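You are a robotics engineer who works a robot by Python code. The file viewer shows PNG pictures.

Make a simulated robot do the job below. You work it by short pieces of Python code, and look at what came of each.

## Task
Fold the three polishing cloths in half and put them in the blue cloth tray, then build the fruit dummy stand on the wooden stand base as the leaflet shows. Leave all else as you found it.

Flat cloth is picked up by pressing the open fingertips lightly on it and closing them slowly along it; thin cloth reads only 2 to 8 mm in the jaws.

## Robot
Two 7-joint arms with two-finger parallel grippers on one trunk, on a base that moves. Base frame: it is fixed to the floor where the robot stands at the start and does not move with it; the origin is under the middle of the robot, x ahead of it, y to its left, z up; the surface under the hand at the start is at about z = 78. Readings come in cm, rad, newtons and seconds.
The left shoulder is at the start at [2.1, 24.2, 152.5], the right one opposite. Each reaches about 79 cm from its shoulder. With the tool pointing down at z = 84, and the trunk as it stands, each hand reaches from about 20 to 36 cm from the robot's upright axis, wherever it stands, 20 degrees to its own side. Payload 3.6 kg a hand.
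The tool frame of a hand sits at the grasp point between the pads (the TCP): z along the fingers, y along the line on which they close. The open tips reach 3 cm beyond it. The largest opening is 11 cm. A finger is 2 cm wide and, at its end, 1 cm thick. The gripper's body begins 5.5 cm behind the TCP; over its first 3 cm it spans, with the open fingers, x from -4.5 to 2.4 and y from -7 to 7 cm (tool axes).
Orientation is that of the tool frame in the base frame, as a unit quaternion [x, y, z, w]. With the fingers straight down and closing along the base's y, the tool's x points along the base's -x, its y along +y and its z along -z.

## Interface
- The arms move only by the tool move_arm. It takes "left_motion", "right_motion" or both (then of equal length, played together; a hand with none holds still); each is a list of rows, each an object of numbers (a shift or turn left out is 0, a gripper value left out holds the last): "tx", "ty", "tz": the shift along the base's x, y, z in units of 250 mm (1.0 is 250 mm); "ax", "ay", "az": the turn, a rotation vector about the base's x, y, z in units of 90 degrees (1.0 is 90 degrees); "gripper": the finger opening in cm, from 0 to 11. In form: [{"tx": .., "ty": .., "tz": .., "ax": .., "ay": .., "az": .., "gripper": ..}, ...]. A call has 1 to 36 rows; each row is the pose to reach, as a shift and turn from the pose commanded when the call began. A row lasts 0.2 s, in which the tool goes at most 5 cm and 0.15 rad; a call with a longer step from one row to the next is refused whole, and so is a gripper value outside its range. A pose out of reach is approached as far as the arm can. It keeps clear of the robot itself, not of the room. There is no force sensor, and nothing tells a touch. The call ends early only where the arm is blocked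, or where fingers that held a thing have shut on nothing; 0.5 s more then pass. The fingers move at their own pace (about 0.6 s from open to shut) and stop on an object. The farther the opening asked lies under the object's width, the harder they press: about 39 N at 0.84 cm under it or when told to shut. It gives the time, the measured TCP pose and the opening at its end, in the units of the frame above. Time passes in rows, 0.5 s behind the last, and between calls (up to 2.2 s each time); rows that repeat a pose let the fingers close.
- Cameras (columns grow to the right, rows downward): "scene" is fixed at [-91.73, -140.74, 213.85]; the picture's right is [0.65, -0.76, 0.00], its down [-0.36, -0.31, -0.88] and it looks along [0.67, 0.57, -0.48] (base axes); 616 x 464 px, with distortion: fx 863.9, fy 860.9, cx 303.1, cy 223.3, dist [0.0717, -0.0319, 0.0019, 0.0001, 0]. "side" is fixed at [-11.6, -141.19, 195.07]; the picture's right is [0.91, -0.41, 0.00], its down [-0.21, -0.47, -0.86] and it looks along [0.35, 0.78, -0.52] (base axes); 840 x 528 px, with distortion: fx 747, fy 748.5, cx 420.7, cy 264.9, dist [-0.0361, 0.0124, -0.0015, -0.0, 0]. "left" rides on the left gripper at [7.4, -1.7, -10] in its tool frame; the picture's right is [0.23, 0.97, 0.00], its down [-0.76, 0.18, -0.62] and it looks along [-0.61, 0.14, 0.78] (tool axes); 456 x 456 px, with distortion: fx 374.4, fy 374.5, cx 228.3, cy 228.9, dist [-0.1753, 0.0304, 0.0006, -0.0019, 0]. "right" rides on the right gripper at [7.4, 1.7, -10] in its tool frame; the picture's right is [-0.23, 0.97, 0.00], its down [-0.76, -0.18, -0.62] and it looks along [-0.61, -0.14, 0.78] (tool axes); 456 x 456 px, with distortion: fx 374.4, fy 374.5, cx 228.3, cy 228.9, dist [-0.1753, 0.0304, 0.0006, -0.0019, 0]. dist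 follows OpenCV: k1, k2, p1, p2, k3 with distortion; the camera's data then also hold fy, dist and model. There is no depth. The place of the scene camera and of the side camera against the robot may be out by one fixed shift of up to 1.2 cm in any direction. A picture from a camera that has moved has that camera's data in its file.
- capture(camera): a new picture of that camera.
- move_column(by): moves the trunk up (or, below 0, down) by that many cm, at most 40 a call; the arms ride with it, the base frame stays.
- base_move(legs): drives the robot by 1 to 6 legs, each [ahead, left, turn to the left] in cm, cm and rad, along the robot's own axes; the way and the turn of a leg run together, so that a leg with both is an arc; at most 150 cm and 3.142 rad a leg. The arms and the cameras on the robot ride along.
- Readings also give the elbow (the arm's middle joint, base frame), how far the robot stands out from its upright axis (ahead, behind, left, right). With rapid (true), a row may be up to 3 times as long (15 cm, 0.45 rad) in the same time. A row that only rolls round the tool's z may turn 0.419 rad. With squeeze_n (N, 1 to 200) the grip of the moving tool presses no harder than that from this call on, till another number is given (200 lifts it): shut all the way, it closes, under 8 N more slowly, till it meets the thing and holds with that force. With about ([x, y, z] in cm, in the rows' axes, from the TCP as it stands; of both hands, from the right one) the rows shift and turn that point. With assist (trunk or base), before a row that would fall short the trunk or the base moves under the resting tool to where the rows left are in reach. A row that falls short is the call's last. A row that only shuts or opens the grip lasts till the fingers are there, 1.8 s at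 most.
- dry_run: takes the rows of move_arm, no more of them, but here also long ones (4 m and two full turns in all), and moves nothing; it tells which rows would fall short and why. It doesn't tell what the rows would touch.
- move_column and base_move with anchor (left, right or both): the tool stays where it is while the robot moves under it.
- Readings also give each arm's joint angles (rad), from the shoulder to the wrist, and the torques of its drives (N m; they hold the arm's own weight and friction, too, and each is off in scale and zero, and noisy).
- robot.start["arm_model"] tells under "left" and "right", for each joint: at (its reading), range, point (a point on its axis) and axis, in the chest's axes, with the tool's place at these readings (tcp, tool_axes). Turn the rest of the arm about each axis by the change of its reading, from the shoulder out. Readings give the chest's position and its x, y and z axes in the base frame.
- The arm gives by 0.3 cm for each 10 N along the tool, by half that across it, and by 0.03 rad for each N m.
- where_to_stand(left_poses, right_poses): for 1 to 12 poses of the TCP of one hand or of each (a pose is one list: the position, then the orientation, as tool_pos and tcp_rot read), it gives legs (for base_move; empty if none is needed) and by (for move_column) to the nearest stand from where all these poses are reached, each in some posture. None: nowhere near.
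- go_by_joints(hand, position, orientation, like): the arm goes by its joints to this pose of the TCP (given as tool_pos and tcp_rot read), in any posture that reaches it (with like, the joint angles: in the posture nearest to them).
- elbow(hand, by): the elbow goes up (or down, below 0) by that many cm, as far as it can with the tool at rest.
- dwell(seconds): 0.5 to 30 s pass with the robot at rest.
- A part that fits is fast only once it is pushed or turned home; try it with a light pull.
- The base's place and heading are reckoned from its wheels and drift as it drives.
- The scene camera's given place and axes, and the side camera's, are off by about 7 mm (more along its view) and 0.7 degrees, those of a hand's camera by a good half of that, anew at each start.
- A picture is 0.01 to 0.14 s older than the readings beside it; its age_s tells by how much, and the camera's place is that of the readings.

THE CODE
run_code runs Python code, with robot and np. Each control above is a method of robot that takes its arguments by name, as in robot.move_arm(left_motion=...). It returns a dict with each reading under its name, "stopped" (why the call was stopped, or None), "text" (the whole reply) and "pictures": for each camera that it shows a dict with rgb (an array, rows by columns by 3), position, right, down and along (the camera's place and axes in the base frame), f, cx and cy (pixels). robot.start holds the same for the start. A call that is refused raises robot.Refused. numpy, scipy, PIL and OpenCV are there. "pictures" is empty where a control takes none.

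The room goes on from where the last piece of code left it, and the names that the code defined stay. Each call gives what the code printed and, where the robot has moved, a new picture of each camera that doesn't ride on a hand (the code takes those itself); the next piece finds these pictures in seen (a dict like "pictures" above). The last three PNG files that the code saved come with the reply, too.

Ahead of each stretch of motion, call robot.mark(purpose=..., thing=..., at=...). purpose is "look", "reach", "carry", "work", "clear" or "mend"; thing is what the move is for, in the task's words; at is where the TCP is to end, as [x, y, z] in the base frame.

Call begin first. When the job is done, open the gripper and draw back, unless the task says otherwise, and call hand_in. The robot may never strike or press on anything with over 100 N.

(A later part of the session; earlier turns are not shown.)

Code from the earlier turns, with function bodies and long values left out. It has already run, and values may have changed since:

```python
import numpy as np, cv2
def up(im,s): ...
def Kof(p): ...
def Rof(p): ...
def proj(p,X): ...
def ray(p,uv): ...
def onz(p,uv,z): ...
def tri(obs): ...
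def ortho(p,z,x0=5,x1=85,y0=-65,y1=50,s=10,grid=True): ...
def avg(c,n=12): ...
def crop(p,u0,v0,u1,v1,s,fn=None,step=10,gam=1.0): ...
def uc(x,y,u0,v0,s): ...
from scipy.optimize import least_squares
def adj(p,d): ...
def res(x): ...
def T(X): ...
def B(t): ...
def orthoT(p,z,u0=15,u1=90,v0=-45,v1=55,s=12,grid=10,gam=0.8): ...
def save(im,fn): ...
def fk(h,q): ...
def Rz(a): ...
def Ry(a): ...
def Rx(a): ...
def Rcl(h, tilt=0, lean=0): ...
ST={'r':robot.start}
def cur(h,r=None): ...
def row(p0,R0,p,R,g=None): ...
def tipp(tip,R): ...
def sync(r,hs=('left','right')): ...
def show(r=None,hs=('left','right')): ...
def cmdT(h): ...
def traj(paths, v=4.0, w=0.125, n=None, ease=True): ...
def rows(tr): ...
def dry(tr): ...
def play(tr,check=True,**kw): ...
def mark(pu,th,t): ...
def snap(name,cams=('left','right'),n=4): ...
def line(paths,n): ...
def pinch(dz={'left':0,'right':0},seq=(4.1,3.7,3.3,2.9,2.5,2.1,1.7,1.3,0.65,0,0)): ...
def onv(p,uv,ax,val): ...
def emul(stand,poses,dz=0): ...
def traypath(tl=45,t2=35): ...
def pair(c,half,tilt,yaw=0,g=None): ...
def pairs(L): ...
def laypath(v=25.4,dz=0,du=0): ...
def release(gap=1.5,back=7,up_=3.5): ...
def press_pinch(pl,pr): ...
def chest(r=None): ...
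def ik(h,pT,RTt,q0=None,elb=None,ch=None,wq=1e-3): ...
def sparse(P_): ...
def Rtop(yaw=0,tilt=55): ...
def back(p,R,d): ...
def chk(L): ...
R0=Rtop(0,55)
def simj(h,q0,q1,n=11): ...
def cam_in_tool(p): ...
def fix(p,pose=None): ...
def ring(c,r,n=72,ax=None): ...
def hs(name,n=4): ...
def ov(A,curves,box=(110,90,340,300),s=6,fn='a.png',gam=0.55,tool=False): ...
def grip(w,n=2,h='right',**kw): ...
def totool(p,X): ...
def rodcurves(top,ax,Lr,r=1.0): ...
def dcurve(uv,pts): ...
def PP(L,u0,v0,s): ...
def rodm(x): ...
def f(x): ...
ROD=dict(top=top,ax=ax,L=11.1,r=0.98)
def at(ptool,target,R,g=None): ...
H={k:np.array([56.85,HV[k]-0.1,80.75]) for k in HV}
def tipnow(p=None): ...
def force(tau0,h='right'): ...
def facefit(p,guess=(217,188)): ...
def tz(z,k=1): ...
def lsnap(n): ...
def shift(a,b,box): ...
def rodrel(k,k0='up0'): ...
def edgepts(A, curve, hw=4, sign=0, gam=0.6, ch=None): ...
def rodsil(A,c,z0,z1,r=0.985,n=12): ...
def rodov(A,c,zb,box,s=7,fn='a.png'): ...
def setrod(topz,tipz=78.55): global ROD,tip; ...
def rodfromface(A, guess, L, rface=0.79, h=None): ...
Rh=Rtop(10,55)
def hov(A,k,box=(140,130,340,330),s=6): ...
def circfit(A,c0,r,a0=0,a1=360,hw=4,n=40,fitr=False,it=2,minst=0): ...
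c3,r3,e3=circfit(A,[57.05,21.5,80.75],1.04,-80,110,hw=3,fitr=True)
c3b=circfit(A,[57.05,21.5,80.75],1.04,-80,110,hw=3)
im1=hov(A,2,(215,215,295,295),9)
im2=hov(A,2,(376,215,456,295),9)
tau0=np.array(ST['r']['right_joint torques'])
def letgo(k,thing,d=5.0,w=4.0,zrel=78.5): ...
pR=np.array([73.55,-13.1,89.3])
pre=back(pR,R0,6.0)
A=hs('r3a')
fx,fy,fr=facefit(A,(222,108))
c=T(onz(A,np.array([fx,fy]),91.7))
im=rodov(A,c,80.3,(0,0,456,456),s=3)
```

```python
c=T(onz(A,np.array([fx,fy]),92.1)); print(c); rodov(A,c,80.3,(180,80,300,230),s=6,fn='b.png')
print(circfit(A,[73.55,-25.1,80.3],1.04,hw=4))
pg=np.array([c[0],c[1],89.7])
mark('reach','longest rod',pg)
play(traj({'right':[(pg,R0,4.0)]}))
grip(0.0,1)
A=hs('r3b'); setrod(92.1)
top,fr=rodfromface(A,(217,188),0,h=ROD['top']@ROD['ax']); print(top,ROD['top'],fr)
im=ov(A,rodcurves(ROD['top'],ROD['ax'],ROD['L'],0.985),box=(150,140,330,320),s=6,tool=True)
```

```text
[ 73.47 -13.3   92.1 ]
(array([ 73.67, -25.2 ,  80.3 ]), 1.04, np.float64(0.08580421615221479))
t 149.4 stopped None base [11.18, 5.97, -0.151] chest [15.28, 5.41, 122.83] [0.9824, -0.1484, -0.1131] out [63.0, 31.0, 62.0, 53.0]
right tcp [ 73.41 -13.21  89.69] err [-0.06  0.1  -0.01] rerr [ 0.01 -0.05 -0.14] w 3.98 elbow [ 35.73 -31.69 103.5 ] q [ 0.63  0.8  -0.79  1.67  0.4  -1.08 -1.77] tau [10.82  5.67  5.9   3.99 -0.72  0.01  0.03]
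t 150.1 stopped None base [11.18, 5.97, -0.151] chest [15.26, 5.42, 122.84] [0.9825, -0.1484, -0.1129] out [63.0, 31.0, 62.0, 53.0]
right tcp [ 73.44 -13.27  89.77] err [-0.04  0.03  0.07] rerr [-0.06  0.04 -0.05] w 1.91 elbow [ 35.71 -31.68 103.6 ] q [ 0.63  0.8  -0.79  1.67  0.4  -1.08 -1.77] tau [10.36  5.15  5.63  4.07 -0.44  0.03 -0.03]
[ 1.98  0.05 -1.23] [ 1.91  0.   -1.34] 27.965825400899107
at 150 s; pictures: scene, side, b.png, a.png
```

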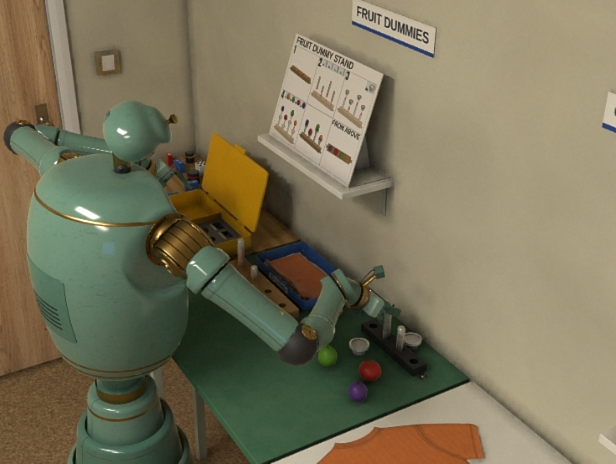

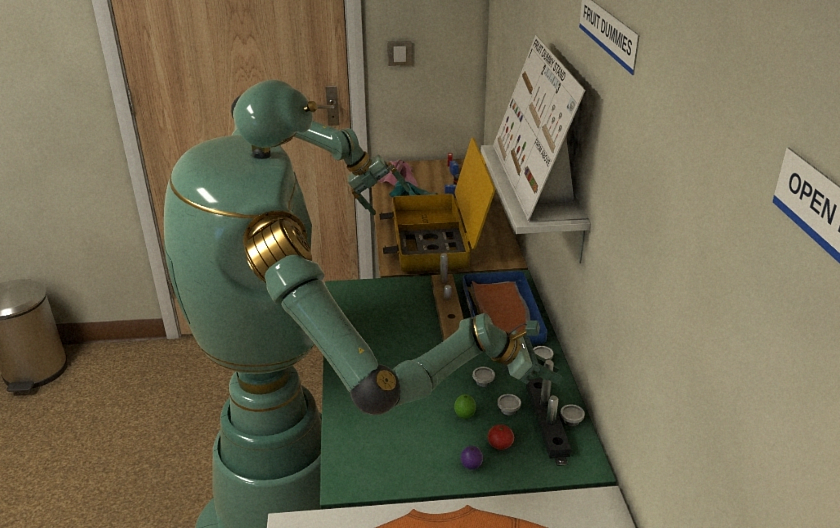

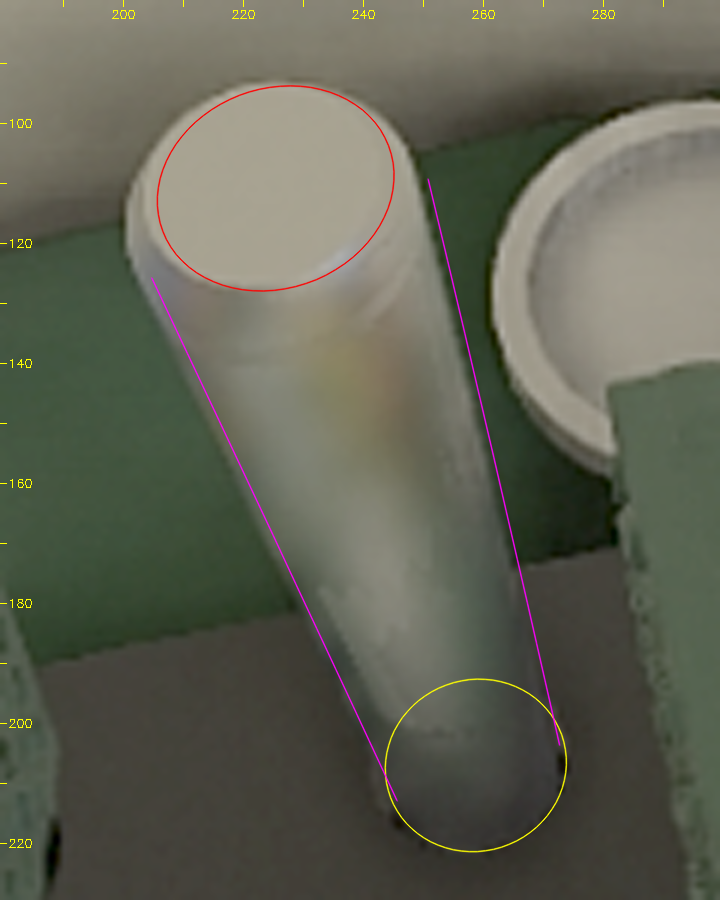

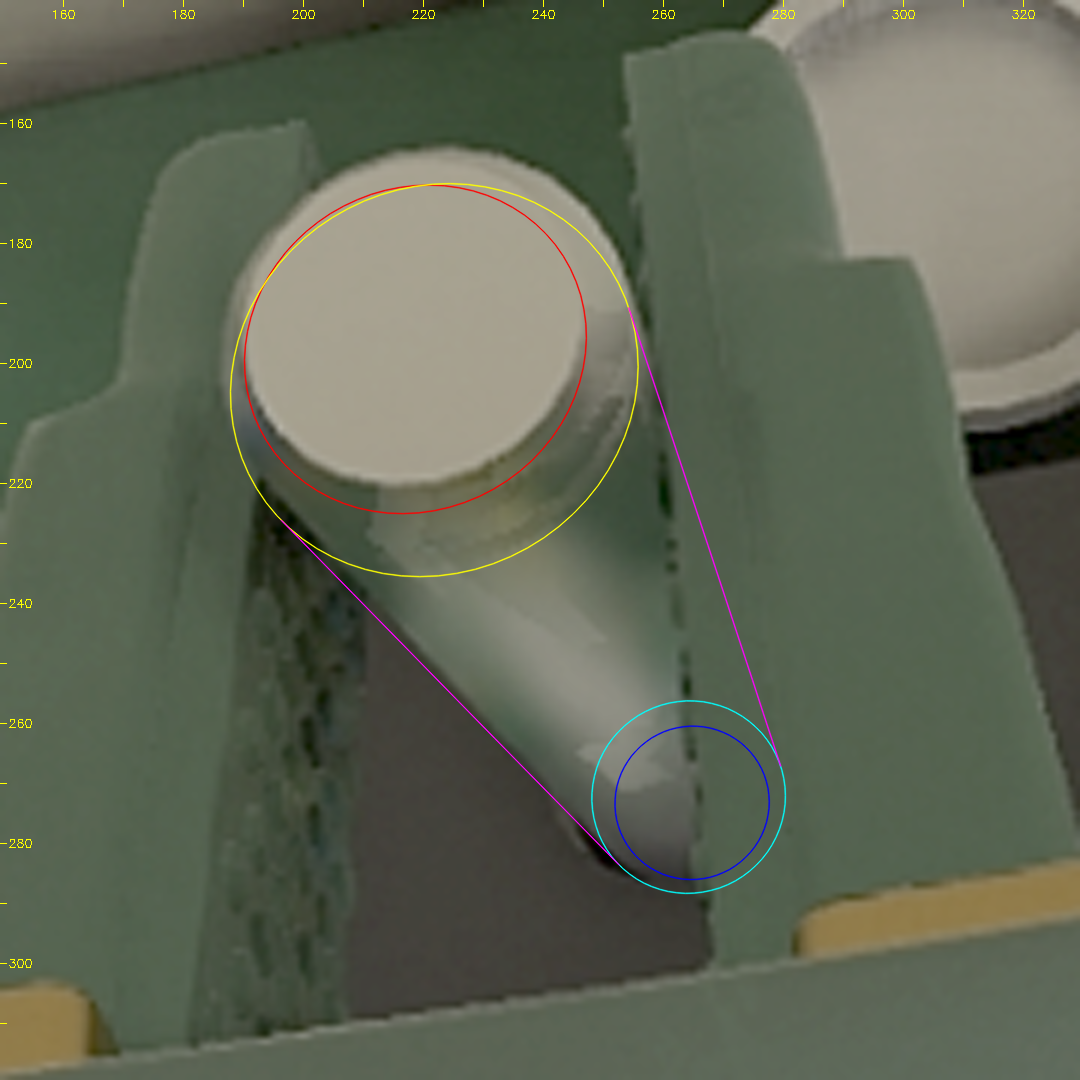

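```python
top[1]=0; tp=ROD['tip']+0.05*np.array([0.57,0,0.82]); ax=(top-tp)/np.linalg.norm(top-tp)
ROD.update(top=top,ax=ax,tip=tp,L=np.linalg.norm(top-tp)); tip=tp; tilt=np.degrees(np.arctan2(ax[0],-ax[2])); print(tilt)
Rh=Rtop(10,tilt); print(Rh@ax)
H[3]=np.array([57.08,21.52,80.75])
p,_=cmdT('right'); hv=tz(81.35,3)[0]+[0,-0.07,0]
mark('carry','longest rod',tz(78.5,3)[0])
tr=traj({'right':[(p+[0,0,2.4],R0,0.0),(p+[-1.0,0.8,5.2],R0,0.0),((66,-1,96.5),Rtop(3,55),0.0),((58.5,15,95.5),Rtop(9,55),0.0),(hv+[0,-0.6,1.3],Rh,0.0),(hv,Rh,0.0)]},v=4.0)
play(tr)
A=hs('r3c'); print(facefit(A,(217,190)),tipnow())
im=hov(A,3,(0,100,456,340),3); im2=hov(A,3,(225,235,305,315),9,) ; save(im,'b.png')
SL=snap('r3cL',('left',)); save(crop(SL['left'],140,230,240,330,7,gam=0.7),'c.png')
```

```text
55.29786180873386
[-0. -0.  1.]
t 153.3 stopped None base [11.18, 5.97, -0.151] chest [15.27, 5.45, 122.93] [0.9825, -0.1484, -0.1124] out [53.0, 31.0, 62.0, 31.0]
right tcp [56.92 21.47 92.65] err [-0.05  0.04  0.08] rerr [-0.04  0.21 -0.13] w 1.91 elbow [35.86 -8.8  96.8 ] q [ 0.67  0.04 -1.13  1.71  0.22 -1.82 -1.44] tau [ 9.55 -4.85  3.96  6.36 -0.89 -0.17 -0.03]
(np.float64(218.446735395189), np.float64(193.10008591065292), np.float64(27.221781995965376)) [56.99 21.48 81.43]
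at 153 s; pictures: scene, side, a.png, b.png, c.png
```

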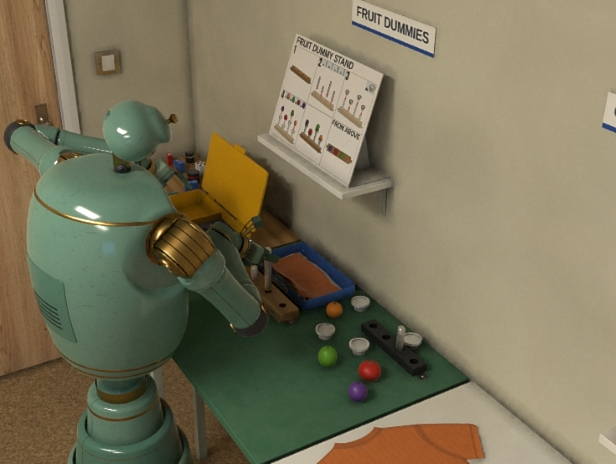

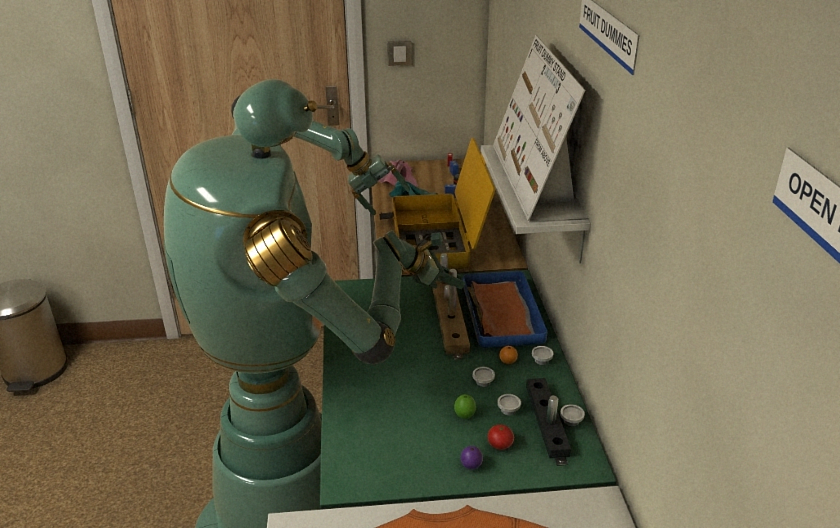

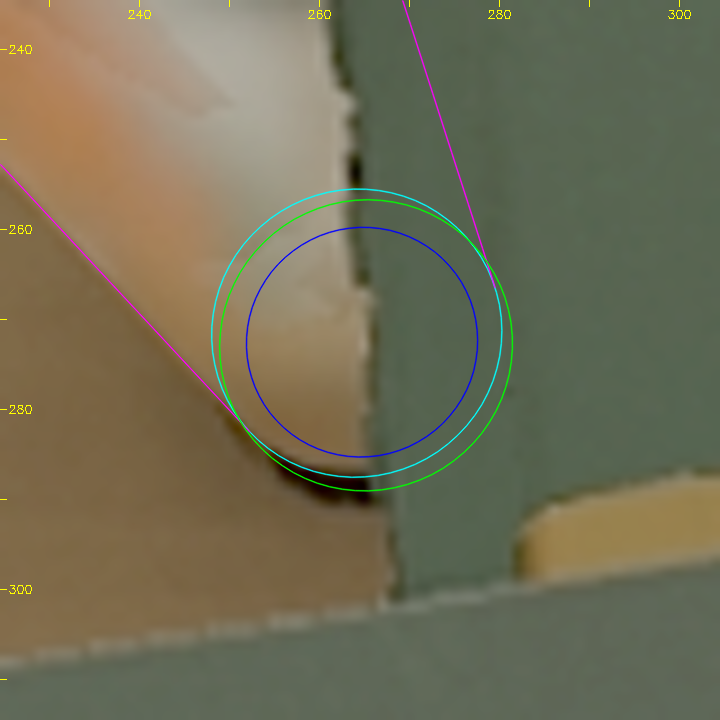

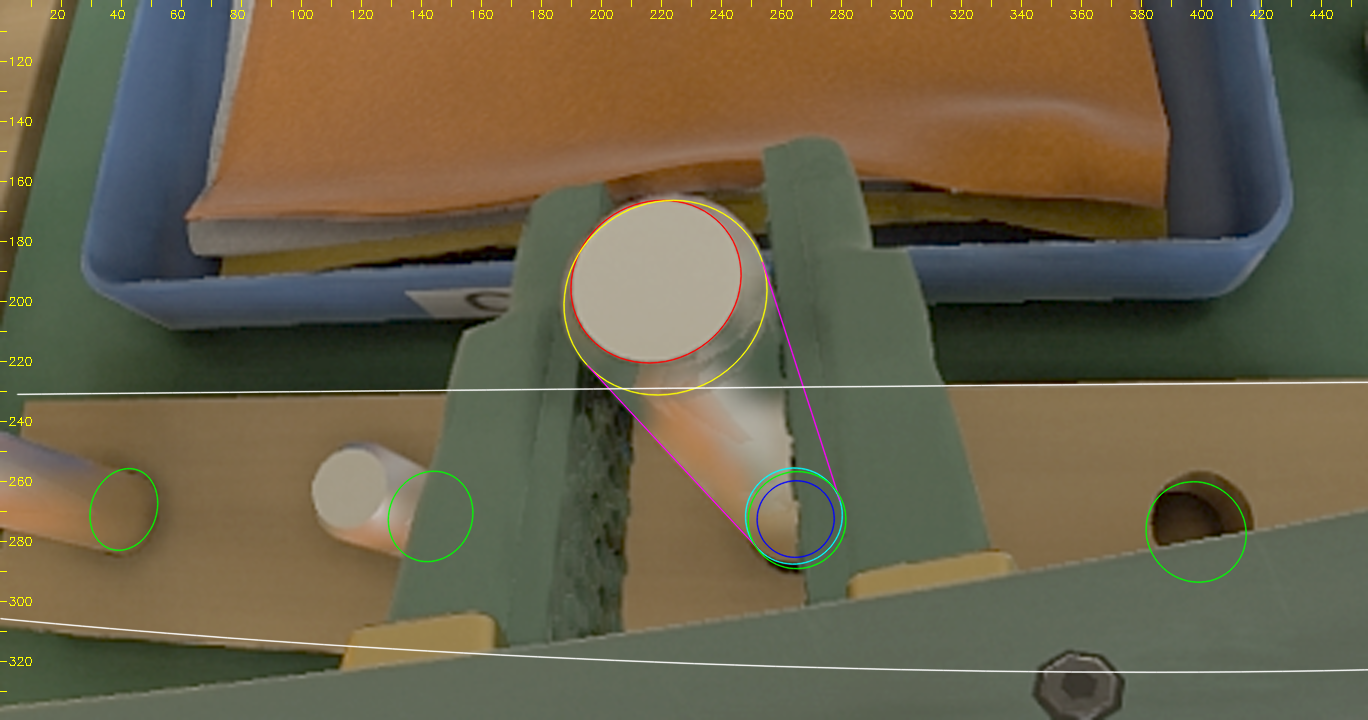

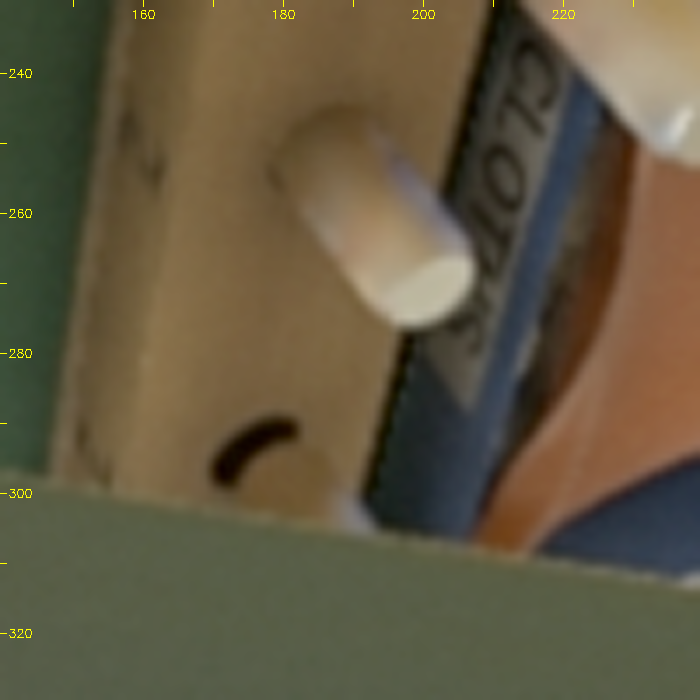

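```python
h4=circfit(A,[57.05,13.12,80.75],1.05,-85,90,hw=3); print(h4); H[4]=h4[0]
H[3]=np.array([57.05,21.50,80.75])
tau0=np.array(ST['r']['right_joint torques'])
play({'right':[tz(z,3) for z in (81.0,80.5,79.9,79.2,78.6,78.1,77.9)]},check=False)
print(tipnow(),force(tau0)); A=hs('r3d'); print(facefit(A,(217,190)))
print(circfit(A,H[4],1.05,-85,90,hw=3))
im=hov(A,3,(0,130,456,330),3)
```

```text
(array([57.05, 13.08, 80.75]), 1.05, np.float64(0.006378208514643546))
t 155.0 stopped None base [11.18, 5.96, -0.151] chest [15.14, 5.42, 122.95] [0.9826, -0.1485, -0.1112] out [53.0, 31.0, 62.0, 31.0]
right tcp [56.88 21.55 89.8 ] err [-0.06  0.07  0.68] rerr [-0.11 -0.34 -0.23] w 1.91 elbow [35.75 -9.18 96.69] q [ 0.66  0.05 -1.18  1.64  0.16 -1.74 -1.41] tau [ 3.62 -1.7   1.68  1.88  1.44  0.58  0.07]
[57.06 21.55 78.58] [  1.83   2.08 -15.29]
(np.float64(217.93979057591622), np.float64(192.35078534031413), np.float64(27.010484244701136))
(array([57.08, 13.09, 80.75]), 1.05, np.float64(0.010352204921489916))
at 155 s; pictures: scene, side, a.png
```

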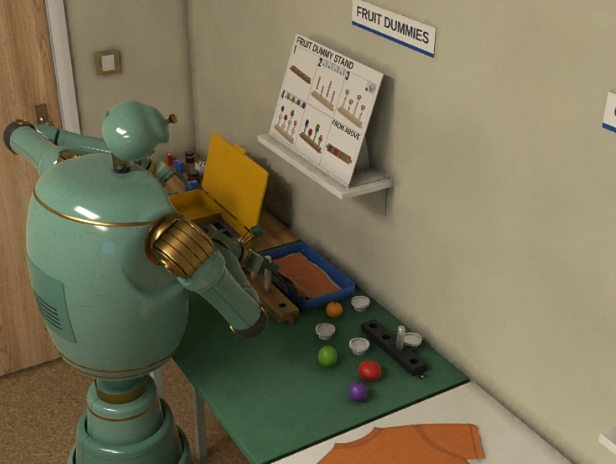

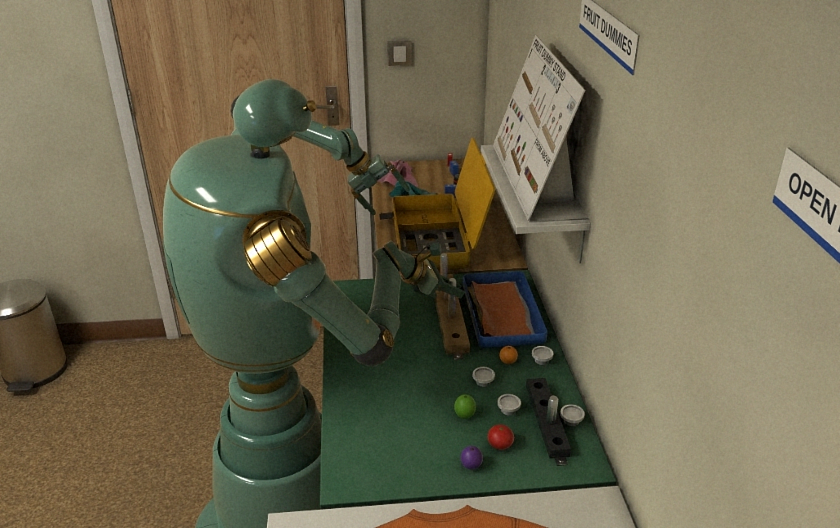

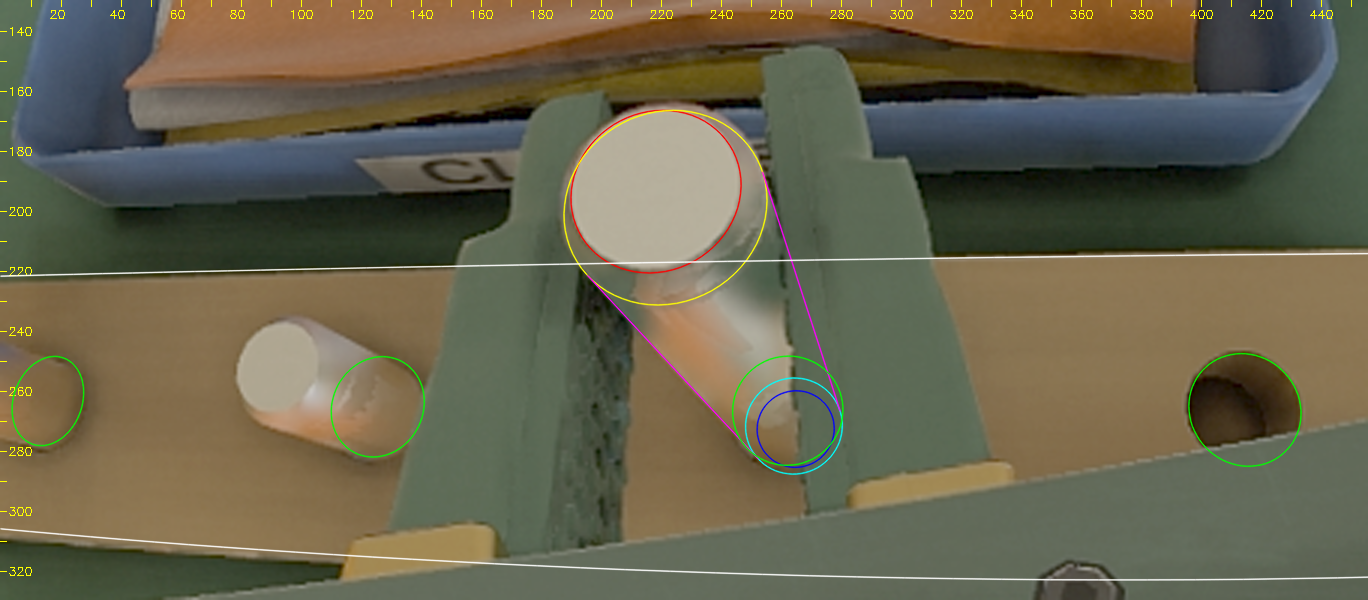

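```python
letgo(3,'rod in hole 3')
A=hs('h3done'); im=hov(A,3,(0,0,456,456),2); save(im,'b.png'); print(circfit(A,H[4],1.05,hw=3))
pR=np.array([73.5,-19.25,85.0]); pre=back(pR,R0,6.0)
mark('reach','last rod',pR)
play(traj({'right':[((54.0,12,92.0),Rtop(8,55),4.0),((62,-10,90.5),Rtop(2,55),4.0),(pre,R0,4.0)]},v=4.5))
A=hs('r4a')
fx,fy,fr=facefit(A,(222,112)); print(fx,fy,fr)
for z in (86.9,87.1,87.3): print(z,T(onz(A,np.array([fx,fy]),z)))
c=T(onz(A,np.array([fx,fy]),87.1)); im=rodov(A,c,80.3,(0,0,456,456),s=3)
```

```text
t 157.1 stopped None base [11.18, 5.97, -0.151] chest [15.26, 5.43, 122.93] [0.9825, -0.1484, -0.1123] out [49.0, 31.0, 62.0, 31.0]
right tcp [52.87 20.77 92.6 ] err [-0.02 -0.    0.03] rerr [ 0.15  0.1  -0.18] w 4.0 elbow [33.3  -9.36 95.21] q [ 0.57  0.04 -1.15  1.83  0.17 -1.92 -1.42] tau [ 8.53 -5.96  3.01  5.6  -0.87 -0.09  0.07]
(array([57.11, 13.09, 80.75]), 1.05, np.float64(0.006848058255660705))
t 159.9 stopped None base [11.18, 5.97, -0.151] chest [15.27, 5.4, 122.86] [0.9825, -0.1484, -0.1128] out [57.0, 31.0, 62.0, 58.0]
right tcp [ 68.56 -19.2   88.49] err [-0.03  0.05  0.05] rerr [-0.1  -0.07  0.06] w 4.0 elbow [ 32.24 -37.6  107.88] q [ 0.55  1.06 -0.9   1.81  0.3  -0.95 -1.57] tau [ 8.14  7.69  6.39  3.04 -0.74  0.03 -0.01]
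217.81278244028405 113.1400903808909 22.204999745523345
86.9 [ 73.95 -18.97  86.9 ]
87.1 [ 73.81 -19.    87.1 ]
87.3 [ 73.67 -19.03  87.3 ]
at 160 s; pictures: scene, side, b.png, a.png
```

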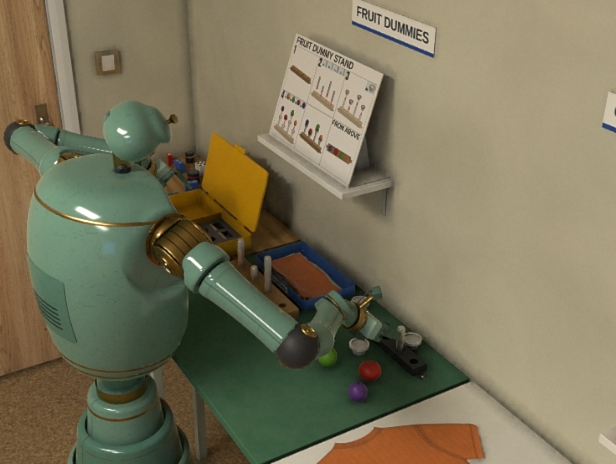

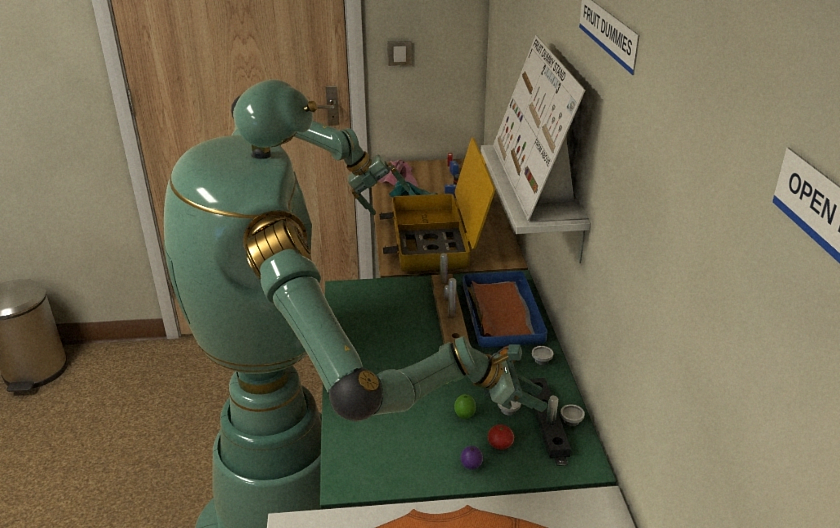

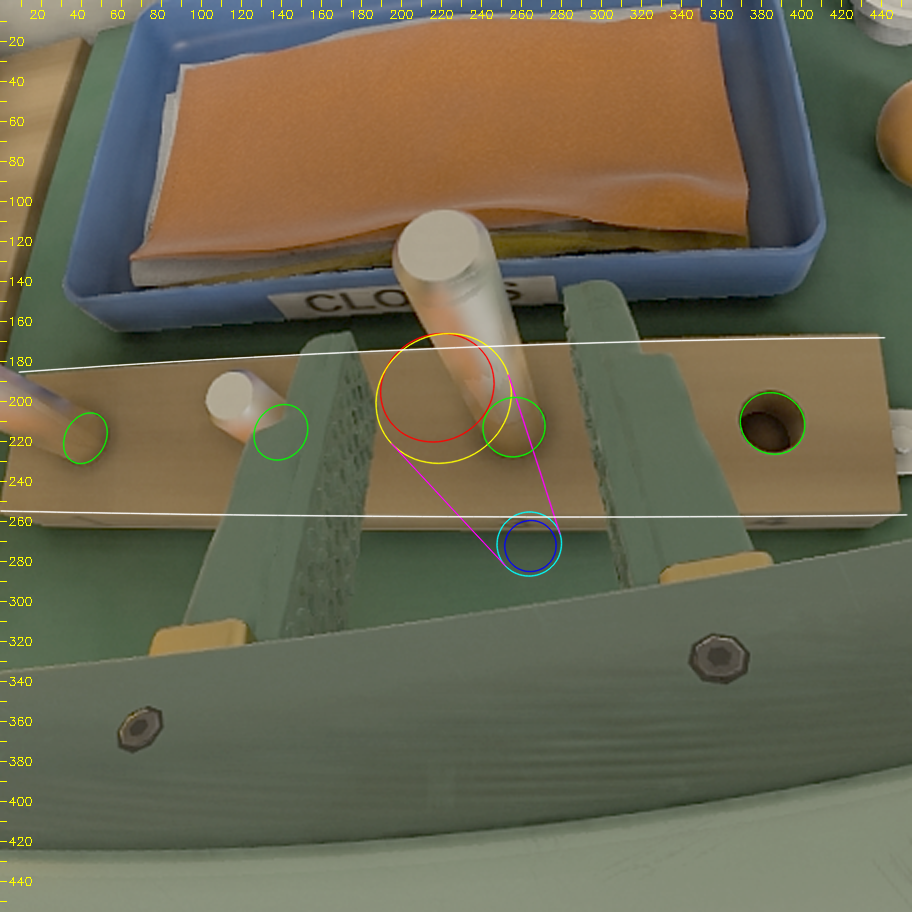

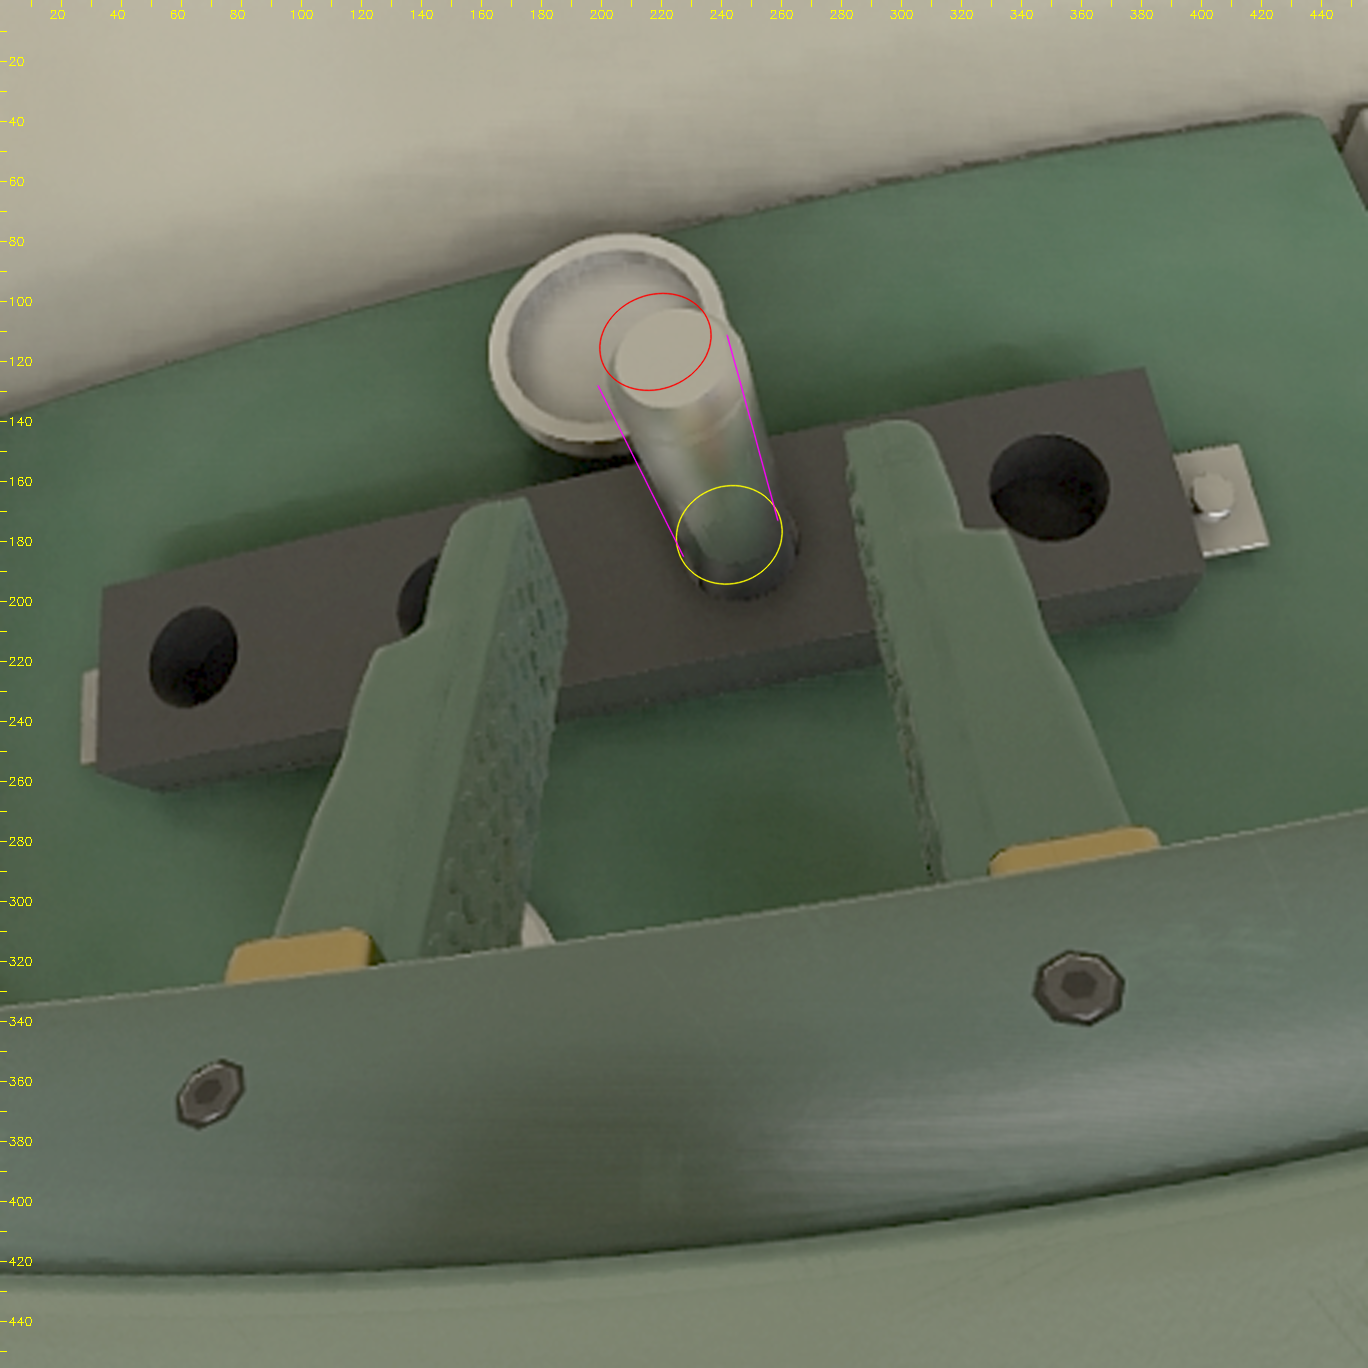

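```python
c=T(onz(A,np.array([223.0,118.7]),87.1)); print(c); rodov(A,c,80.3,(180,90,290,210),s=7,fn='b.png')
pg=np.array([c[0]+0.05,c[1],85.0])
mark('reach','last rod',pg)
play(traj({'right':[(pg,R0,4.0)]}))
grip(0.0,1)
A=hs('r4b'); setrod(87.1)
top,fr=rodfromface(A,(220,198),0,h=ROD['top']@ROD['ax']); print(top,ROD['top'],fr)
im=ov(A,rodcurves(ROD['top'],ROD['ax'],ROD['L'],0.985),box=(150,140,330,320),s=6,tool=True)
```

```text
[ 73.49 -19.18  87.1 ]
t 161.2 stopped None base [11.18, 5.97, -0.151] chest [15.27, 5.39, 122.86] [0.9825, -0.1484, -0.1128] out [62.0, 31.0, 62.0, 55.0]
right tcp [ 73.44 -19.13  85.  ] err [-0.09  0.05  0.  ] rerr [-0.07 -0.22  0.05] w 4.0 elbow [ 34.98 -34.16 105.5 ] q [ 0.65  0.91 -0.95  1.52  0.27 -0.79 -1.69] tau [ 9.54  7.66  6.36  3.54 -0.63 -0.01  0.06]
t 161.7 stopped None base [11.18, 5.97, -0.151] chest [15.27, 5.39, 122.86] [0.9825, -0.1484, -0.1128] out [62.0, 31.0, 62.0, 55.0]
right tcp [ 73.48 -19.13  85.05] err [-0.06  0.05  0.05] rerr [-0.07 -0.22  0.05] w 1.89 elbow [ 35.06 -34.13 105.48] q [ 0.65  0.91 -0.95  1.52  0.27 -0.79 -1.69] tau [10.06  7.32  6.24  3.51 -0.6   0.03  0.04]
[ 1.72 -0.01 -1.11] [ 1.68  0.   -1.17] 26.696363706795488
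at 162 s; pictures: scene, side, b.png, a.png
```

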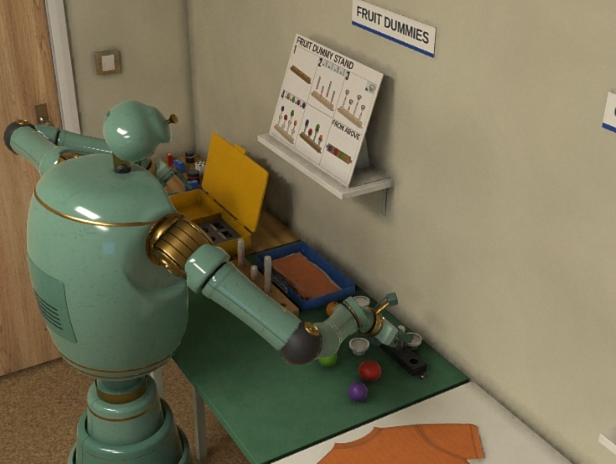

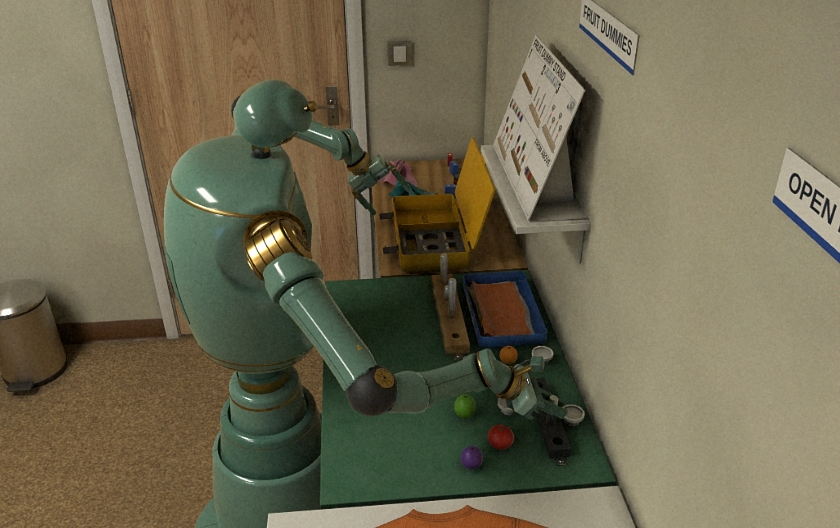

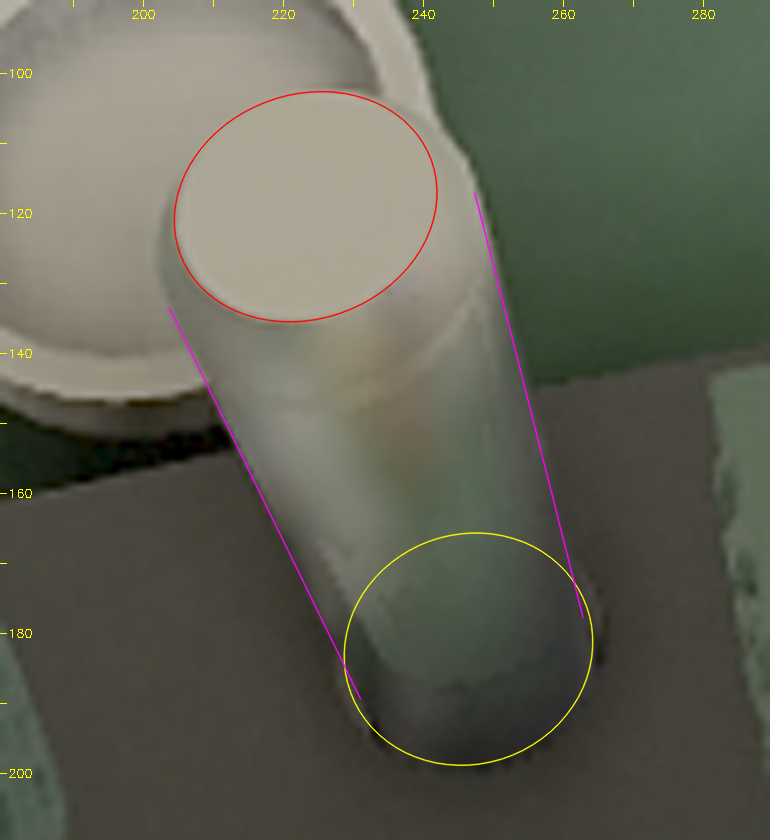

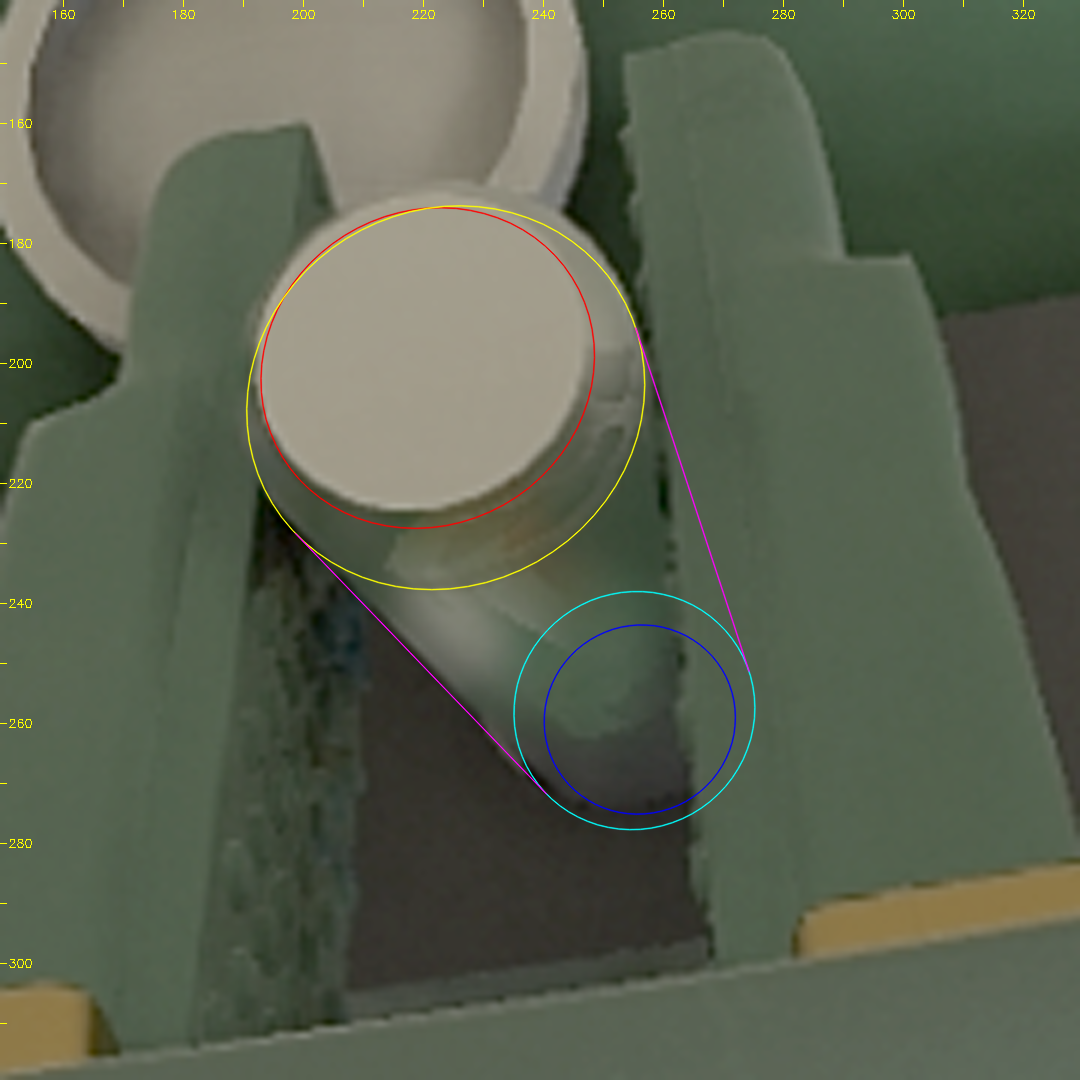

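```python
top[1]=0; tp=ROD['tip']+0.04*np.array([0.57,0,0.82]); ax=(top-tp)/np.linalg.norm(top-tp)
ROD.update(top=top,ax=ax,tip=tp,L=np.linalg.norm(top-tp)); tip=tp; tilt=np.degrees(np.arctan2(ax[0],-ax[2])); print(tilt)
Rh=Rtop(6,tilt)
H[4]=np.array([57.08,13.07,80.75])
p,_=cmdT('right'); hv=tz(81.35,4)[0]
mark('carry','last rod',tz(78.5,4)[0])
tr=traj({'right':[(p+[0,0,2.4],R0,0.0),(p+[-1.0,0.8,5.2],R0,0.0),((66,-8,91.5),Rtop(2,55),0.0),((58.5,7,90.7),Rtop(5,55),0.0),(hv+[0,-0.6,1.3],Rh,0.0),(hv,Rh,0.0)]},v=4.0)
play(tr)
A=hs('r4c'); print(facefit(A,(217,195)),tipnow())
im=hov(A,4,(0,100,456,340),3); im2=hov(A,4,(215,220,295,300),9,) ; save(im,'b.png')
```

```text
55.427536969342235
t 164.8 stopped None base [11.18, 5.97, -0.151] chest [15.28, 5.41, 122.86] [0.9825, -0.1484, -0.1128] out [52.0, 31.0, 62.0, 36.0]
right tcp [57.01 13.07 87.86] err [-0.01  0.01  0.01] rerr [-0.08  0.12  0.06] w 1.88 elbow [ 34.6  -16.54  95.69] q [ 0.58  0.27 -1.15  1.83  0.16 -1.74 -1.36] tau [ 9.21 -2.12  4.18  6.25 -0.89 -0.12 -0.04]
(np.float64(220.399910031489), np.float64(199.05713000449842), np.float64(26.60080594618454)) [57.06 13.07 81.36]
at 165 s; pictures: scene, side, a.png, b.png
```

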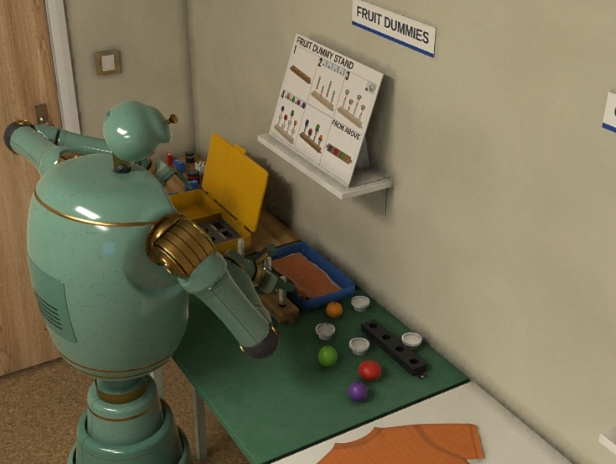

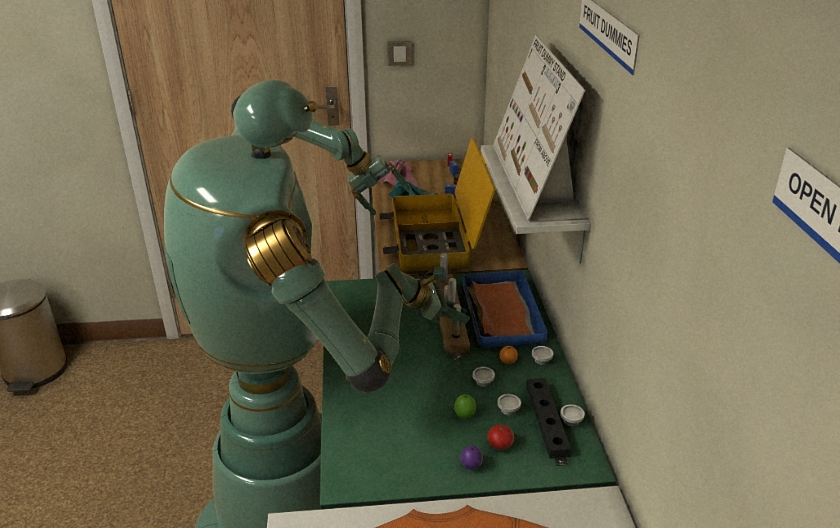

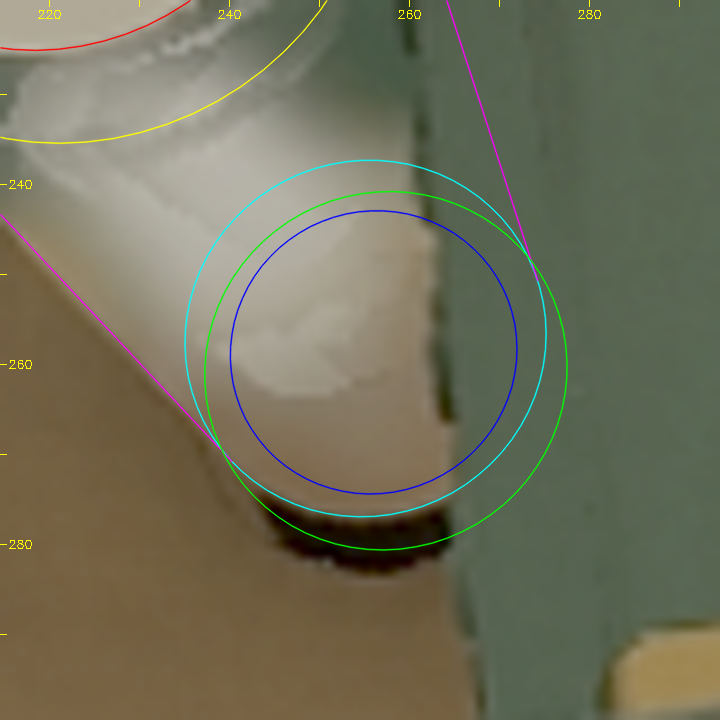

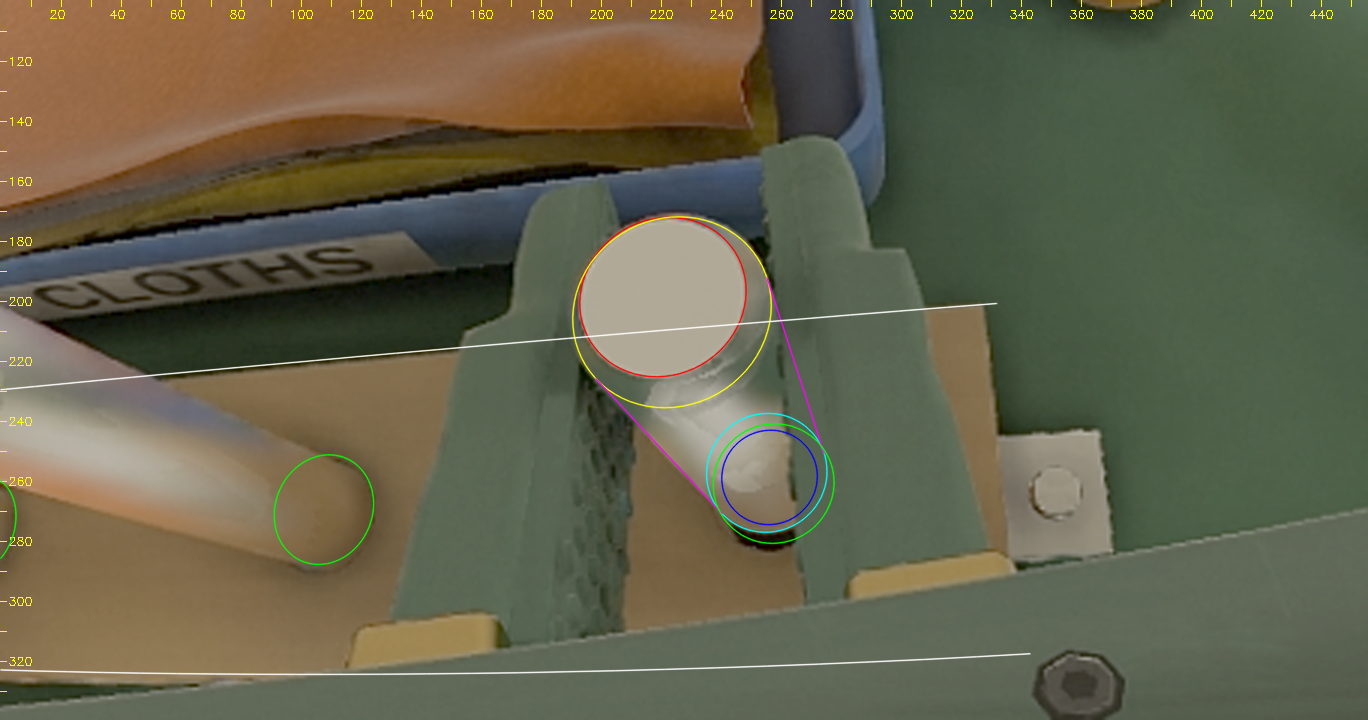

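```python
H[4]=np.array([56.97,13.09,80.75])
tau0=np.array(ST['r']['right_joint torques'])
play({'right':[tz(z,4) for z in (81.1,80.6,79.9,79.2,78.6,78.1,77.9)]},check=False)
print(tipnow(),force(tau0)); A=hs('r4d'); print(facefit(A,(217,195)))
im=hov(A,4,(0,130,456,330),3)
```

```text
t 166.5 stopped None base [11.18, 5.96, -0.151] chest [15.11, 5.43, 122.89] [0.9826, -0.1486, -0.1114] out [51.0, 31.0, 62.0, 36.0]
right tcp [56.9  13.12 85.06] err [-0.01  0.03  0.66] rerr [-0.2  -0.28 -0.04] w 1.88 elbow [ 34.37 -16.52  95.6 ] q [ 0.57  0.27 -1.19  1.75  0.09 -1.66 -1.32] tau [ 3.25 -1.06  0.75  1.57  1.51  0.83  0.18]
[56.99 13.1  78.56] [  2.76   4.69 -17.41]
(np.float64(220.39827429609446), np.float64(199.82470481380562), np.float64(26.47486297182116))
at 167 s; pictures: scene, side, a.png
```

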